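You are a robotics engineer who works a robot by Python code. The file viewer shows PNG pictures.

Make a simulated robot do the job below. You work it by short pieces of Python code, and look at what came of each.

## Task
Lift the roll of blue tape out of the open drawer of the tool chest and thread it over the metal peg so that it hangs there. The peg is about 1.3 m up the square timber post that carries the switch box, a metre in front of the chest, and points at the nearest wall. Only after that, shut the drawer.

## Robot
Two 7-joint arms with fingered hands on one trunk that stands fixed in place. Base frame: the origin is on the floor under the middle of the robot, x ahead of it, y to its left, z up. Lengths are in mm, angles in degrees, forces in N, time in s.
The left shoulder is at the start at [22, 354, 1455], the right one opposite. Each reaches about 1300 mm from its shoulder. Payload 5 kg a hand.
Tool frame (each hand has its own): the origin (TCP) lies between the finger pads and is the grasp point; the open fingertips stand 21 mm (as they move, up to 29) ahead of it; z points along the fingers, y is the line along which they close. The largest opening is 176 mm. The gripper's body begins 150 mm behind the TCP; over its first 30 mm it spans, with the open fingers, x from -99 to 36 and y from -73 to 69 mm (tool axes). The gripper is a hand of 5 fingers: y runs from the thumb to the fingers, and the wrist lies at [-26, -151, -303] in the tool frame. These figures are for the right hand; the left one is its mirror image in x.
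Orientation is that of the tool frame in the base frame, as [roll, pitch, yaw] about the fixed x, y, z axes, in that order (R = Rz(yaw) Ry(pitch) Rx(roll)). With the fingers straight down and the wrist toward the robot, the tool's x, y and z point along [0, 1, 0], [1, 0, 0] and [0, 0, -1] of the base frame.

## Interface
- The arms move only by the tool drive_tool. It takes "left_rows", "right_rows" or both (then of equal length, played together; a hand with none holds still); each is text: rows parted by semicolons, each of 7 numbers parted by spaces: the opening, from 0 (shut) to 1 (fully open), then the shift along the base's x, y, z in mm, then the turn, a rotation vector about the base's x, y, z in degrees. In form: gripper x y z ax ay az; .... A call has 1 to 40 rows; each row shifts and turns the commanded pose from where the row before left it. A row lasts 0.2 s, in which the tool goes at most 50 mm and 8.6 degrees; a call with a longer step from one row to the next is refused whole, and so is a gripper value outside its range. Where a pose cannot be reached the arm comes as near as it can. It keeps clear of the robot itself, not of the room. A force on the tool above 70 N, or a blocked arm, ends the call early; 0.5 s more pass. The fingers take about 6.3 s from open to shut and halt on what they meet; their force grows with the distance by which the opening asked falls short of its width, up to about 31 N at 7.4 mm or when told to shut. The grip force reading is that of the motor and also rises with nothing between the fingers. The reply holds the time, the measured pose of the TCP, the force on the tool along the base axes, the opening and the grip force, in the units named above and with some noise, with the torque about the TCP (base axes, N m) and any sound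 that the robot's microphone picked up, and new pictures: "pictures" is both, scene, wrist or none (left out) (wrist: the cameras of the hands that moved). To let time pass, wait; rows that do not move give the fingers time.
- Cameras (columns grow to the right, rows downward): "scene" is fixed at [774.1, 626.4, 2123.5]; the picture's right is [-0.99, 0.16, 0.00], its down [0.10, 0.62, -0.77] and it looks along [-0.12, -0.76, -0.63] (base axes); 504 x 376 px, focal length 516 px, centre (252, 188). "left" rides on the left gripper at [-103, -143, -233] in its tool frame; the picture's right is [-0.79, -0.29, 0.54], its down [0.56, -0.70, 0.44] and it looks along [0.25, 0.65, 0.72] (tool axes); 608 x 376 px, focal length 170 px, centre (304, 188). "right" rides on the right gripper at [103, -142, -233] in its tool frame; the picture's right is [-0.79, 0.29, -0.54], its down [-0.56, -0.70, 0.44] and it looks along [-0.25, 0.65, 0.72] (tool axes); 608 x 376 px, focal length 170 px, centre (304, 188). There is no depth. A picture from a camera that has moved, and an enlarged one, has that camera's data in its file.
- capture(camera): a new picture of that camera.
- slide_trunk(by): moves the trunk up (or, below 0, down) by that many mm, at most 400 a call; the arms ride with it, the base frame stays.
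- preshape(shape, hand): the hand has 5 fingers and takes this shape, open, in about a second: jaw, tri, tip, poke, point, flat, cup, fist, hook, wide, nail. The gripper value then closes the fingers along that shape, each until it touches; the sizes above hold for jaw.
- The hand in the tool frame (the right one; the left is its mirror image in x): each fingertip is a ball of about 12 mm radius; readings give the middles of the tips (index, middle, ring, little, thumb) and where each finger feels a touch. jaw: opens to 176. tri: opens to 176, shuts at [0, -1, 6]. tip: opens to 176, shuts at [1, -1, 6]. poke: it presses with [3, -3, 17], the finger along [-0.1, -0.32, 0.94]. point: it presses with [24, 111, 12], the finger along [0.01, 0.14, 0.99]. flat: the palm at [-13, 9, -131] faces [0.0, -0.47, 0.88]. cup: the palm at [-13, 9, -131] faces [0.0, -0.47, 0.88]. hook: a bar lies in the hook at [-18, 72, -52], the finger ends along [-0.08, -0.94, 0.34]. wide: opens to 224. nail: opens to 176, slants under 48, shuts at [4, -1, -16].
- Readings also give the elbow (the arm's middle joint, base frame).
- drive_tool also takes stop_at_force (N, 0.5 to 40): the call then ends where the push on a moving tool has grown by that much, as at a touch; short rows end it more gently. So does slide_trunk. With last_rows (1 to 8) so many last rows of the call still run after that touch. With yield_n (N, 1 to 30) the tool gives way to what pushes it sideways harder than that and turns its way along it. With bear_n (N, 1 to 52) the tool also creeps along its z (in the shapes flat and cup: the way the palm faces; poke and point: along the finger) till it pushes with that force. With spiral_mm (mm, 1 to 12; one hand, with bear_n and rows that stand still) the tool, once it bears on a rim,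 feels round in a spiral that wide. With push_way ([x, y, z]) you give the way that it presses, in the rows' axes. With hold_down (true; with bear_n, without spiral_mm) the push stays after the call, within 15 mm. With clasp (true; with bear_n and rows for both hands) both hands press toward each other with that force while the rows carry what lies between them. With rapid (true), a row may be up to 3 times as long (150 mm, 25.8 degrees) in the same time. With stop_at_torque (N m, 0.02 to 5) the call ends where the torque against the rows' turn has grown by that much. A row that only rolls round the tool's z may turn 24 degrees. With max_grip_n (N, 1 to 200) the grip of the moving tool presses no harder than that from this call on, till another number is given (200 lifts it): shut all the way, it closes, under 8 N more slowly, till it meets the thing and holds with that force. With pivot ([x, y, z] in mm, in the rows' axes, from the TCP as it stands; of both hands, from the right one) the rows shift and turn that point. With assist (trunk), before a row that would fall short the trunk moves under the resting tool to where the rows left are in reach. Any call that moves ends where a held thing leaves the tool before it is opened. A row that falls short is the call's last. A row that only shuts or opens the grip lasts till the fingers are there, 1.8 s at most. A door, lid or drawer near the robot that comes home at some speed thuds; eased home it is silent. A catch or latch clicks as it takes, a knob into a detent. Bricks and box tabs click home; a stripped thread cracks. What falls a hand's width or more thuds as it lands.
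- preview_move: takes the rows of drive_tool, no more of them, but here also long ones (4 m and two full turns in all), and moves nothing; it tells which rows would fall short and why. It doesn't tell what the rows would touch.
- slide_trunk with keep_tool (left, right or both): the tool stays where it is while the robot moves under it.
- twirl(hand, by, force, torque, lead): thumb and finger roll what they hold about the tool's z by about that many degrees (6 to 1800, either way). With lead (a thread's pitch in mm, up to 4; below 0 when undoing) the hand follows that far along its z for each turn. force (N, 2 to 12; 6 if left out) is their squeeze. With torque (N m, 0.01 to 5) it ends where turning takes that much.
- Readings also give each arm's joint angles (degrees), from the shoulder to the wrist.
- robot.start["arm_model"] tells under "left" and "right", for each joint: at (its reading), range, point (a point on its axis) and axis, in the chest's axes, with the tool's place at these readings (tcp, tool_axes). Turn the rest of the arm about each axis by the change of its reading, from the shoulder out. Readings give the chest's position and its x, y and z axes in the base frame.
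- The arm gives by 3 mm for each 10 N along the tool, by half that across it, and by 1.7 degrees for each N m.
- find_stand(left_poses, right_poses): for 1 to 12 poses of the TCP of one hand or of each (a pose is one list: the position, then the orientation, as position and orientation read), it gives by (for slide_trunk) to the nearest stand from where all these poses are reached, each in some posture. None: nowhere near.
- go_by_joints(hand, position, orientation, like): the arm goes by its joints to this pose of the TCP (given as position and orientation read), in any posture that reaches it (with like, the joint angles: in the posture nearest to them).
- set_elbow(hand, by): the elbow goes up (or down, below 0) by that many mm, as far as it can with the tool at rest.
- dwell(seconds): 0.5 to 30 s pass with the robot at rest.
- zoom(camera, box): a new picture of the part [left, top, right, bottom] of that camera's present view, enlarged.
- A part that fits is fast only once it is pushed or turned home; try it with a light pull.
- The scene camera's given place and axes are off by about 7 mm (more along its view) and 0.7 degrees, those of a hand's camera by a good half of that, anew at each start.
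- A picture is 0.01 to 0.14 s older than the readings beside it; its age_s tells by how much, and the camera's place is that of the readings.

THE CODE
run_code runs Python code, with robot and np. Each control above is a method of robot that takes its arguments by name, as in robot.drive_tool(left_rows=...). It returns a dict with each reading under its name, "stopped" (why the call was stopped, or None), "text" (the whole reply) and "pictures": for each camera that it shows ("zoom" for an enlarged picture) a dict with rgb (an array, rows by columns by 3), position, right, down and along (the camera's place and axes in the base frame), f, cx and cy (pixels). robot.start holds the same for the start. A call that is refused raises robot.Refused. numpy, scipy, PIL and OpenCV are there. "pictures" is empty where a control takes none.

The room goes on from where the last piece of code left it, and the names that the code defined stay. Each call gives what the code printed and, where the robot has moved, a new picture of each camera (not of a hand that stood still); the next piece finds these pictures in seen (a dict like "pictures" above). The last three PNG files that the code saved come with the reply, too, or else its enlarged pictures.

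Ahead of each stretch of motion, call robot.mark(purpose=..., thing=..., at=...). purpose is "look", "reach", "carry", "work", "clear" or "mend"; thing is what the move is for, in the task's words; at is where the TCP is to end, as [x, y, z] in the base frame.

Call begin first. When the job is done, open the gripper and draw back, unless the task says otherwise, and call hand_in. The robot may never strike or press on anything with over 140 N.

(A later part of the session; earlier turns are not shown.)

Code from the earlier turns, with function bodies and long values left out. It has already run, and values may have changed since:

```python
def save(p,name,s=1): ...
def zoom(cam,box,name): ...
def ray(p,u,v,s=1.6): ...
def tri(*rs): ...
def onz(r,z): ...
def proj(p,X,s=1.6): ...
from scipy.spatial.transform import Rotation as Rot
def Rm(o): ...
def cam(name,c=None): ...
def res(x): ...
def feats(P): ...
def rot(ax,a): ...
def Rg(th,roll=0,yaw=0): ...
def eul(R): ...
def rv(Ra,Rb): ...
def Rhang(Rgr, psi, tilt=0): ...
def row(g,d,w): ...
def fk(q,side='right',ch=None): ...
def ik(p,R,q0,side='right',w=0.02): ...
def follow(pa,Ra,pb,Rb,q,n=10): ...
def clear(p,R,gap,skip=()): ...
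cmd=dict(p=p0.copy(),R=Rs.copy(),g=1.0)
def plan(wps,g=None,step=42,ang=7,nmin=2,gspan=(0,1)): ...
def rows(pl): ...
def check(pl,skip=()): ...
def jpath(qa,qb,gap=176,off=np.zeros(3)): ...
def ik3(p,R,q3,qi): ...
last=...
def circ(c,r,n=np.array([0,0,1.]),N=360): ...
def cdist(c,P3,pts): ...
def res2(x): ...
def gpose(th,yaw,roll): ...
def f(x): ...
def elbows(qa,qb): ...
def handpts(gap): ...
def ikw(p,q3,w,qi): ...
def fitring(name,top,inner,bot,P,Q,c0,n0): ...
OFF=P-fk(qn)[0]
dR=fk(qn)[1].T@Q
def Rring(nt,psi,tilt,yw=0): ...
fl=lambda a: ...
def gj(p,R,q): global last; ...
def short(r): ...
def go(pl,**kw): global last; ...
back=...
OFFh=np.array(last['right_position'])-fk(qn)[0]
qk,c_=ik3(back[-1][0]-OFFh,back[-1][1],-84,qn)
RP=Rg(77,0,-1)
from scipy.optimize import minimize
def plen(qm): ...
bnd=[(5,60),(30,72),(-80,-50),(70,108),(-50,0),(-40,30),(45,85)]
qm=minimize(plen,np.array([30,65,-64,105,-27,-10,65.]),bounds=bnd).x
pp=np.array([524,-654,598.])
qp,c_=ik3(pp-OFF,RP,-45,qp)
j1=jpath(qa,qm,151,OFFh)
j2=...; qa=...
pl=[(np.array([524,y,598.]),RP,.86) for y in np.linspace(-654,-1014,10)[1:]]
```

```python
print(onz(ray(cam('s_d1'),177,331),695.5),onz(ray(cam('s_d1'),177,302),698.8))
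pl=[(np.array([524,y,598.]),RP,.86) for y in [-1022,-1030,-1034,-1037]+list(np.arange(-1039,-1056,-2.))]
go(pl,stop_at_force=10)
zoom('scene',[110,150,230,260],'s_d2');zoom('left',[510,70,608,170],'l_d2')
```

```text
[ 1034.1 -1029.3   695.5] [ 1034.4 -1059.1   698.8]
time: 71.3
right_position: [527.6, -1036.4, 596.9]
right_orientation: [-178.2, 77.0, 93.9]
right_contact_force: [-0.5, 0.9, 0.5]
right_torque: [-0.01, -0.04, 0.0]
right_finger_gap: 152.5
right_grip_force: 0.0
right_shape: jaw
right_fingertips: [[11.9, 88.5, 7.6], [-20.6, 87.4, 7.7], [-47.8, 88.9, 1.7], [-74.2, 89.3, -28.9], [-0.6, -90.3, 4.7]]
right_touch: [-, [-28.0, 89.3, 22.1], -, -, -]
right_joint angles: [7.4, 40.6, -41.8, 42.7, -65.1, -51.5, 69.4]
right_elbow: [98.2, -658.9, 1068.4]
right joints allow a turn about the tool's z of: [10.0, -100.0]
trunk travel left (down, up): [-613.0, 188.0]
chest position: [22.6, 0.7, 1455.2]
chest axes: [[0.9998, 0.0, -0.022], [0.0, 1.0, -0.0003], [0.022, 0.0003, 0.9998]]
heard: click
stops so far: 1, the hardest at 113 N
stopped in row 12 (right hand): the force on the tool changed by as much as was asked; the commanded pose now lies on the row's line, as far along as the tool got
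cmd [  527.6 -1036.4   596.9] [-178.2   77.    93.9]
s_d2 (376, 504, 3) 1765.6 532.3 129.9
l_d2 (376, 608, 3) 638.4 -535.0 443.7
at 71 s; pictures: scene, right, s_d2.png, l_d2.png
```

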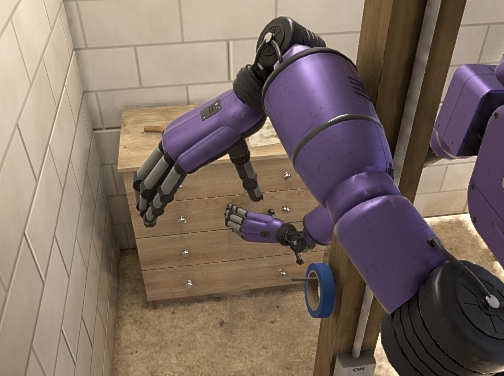

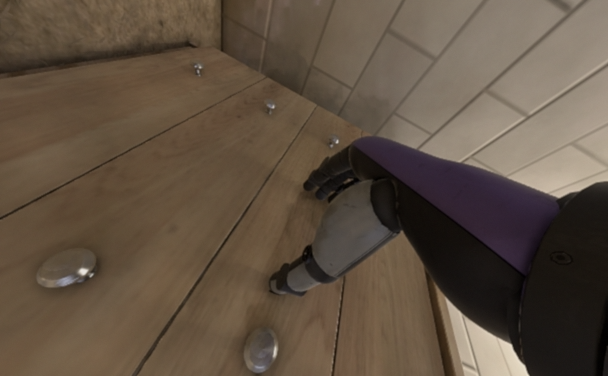

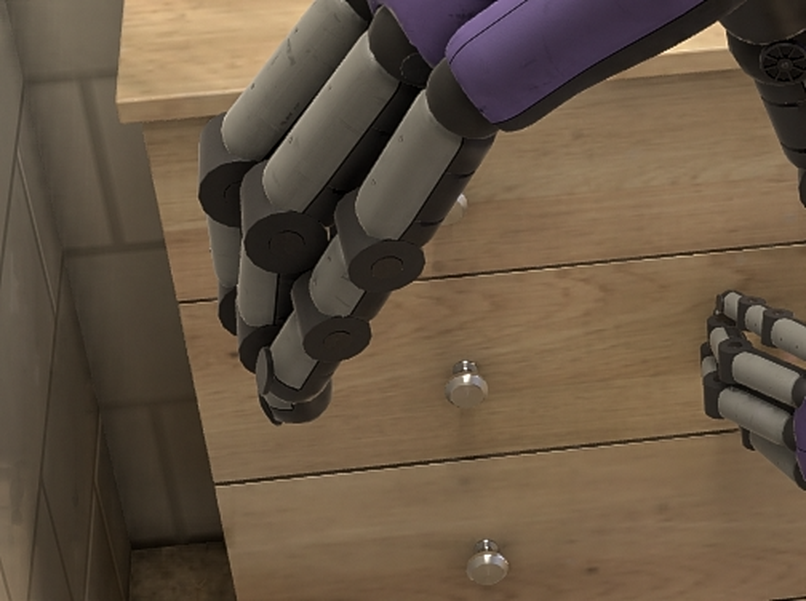

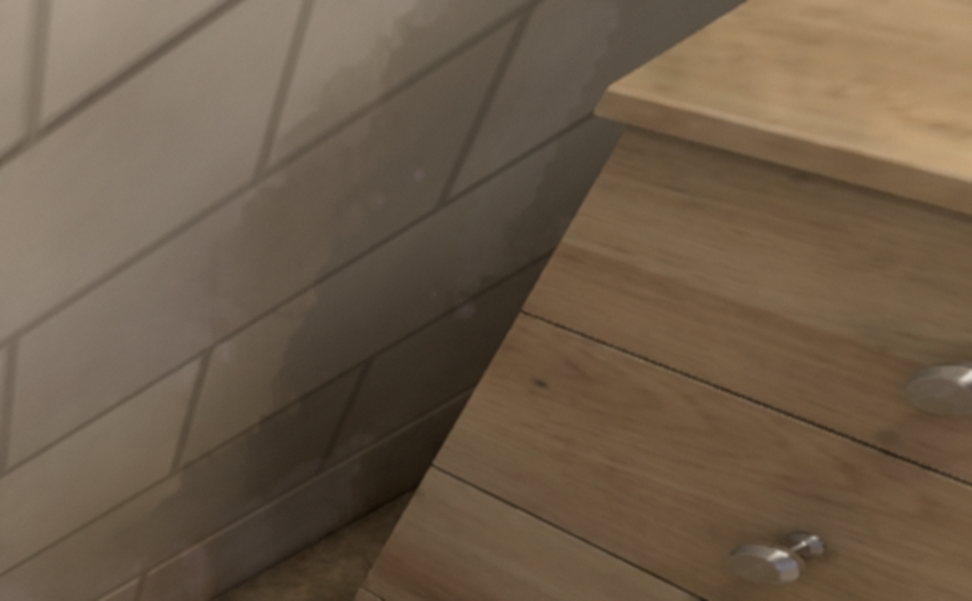

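```python
pl=[(cmd['p']+np.array([0,y,y*.15]),cmd['R'],g) for y,g in ((25,.86),(65,.92),(105,1),(140,1))]
robot.mark(purpose='clear',thing='drawer of the tool chest',at=fl(pl[-1][0]))
go(pl,stop_at_force=15)
zoom('scene',[250,230,400,376],'s_e1');zoom('scene',[110,95,350,310],'s_e2');zoom('left',[290,280,430,376],'l_e')
```

```text
time: 77.5
right_position: [529.1, -898.2, 616.3]
right_orientation: [-177.7, 76.9, 94.3]
right_contact_force: [-0.2, -0.9, 0.9]
right_torque: [0.04, 0.02, -0.02]
right_finger_gap: 174.8
right_grip_force: 0.0
right_shape: jaw
right_fingertips: [[9.4, 93.9, 7.2], [-18.9, 101.1, 7.0], [-48.3, 101.1, 0.0], [-75.0, 97.6, -32.5], [-0.2, -101.4, 3.6]]
right_joint angles: [0.0, 39.5, -38.1, 64.1, -58.7, -63.2, 52.7]
right_elbow: [45.9, -654.0, 1055.8]
right joints allow a turn about the tool's z of: [40.0, -130.0]
trunk travel left (down, up): [-613.0, 188.0]
chest position: [23.5, 0.4, 1454.8]
chest axes: [[0.9998, 0.0, -0.0219], [0.0, 1.0, 0.0002], [0.0219, -0.0002, 0.9998]]
stops so far: 1, the hardest at 113 N
cmd [ 527.6 -896.4  617.9] [-178.2   77.    93.9]
s_e1 (376, 504, 3) 1330.2 64.0 -108.2
s_e2 (376, 504, 3) 903.3 290.5 162.6
l_e (376, 608, 3) 665.0 84.7 -360.3
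at 78 s; pictures: scene, right, s_e1.png, s_e2.png, l_e.png
```

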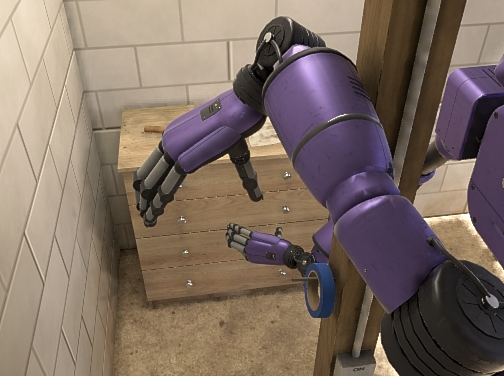

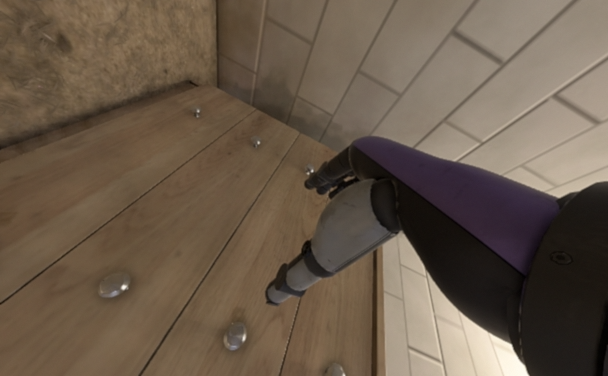

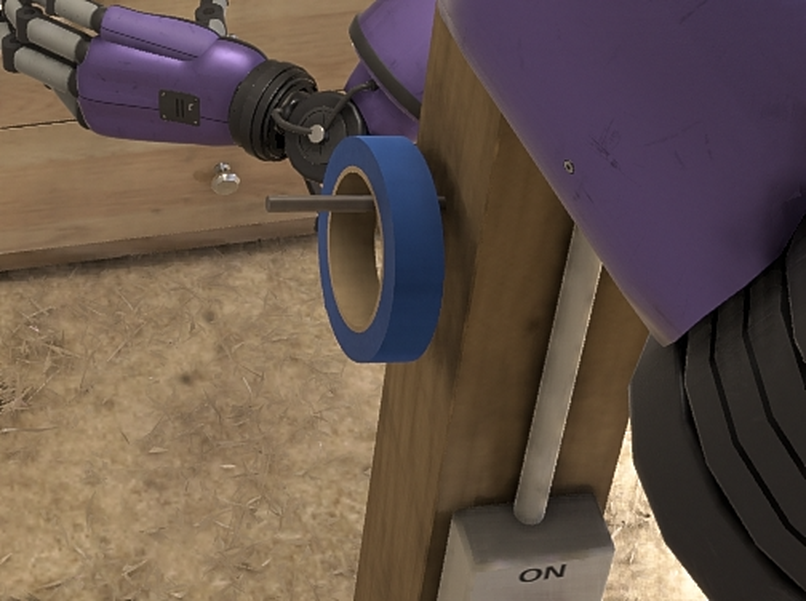

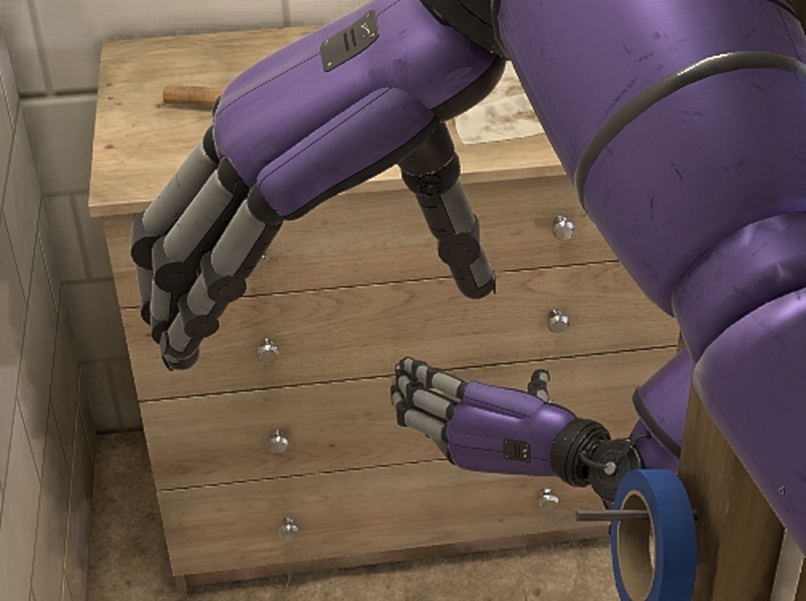

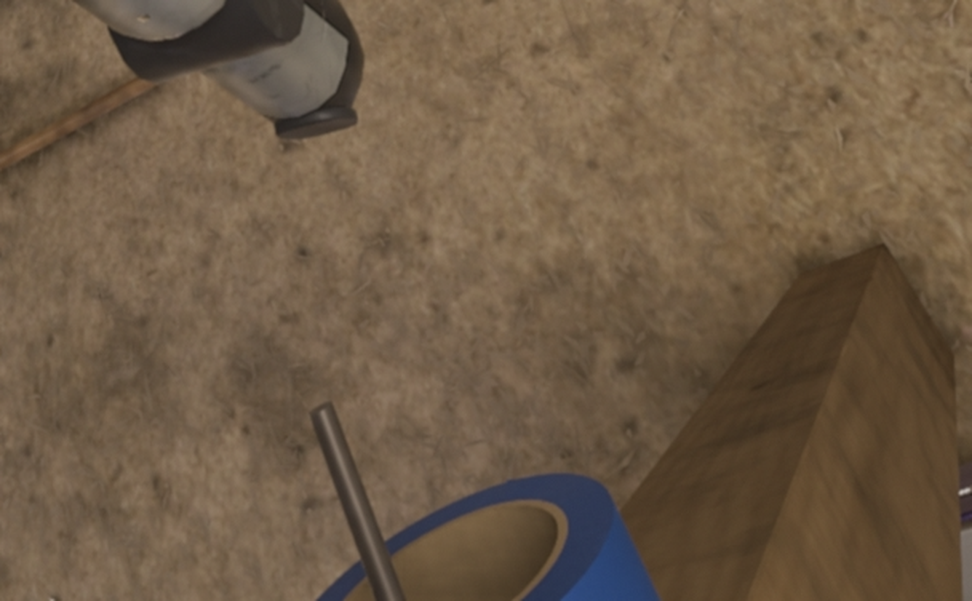

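Request:
hand_in()

```text
Handed in.
```

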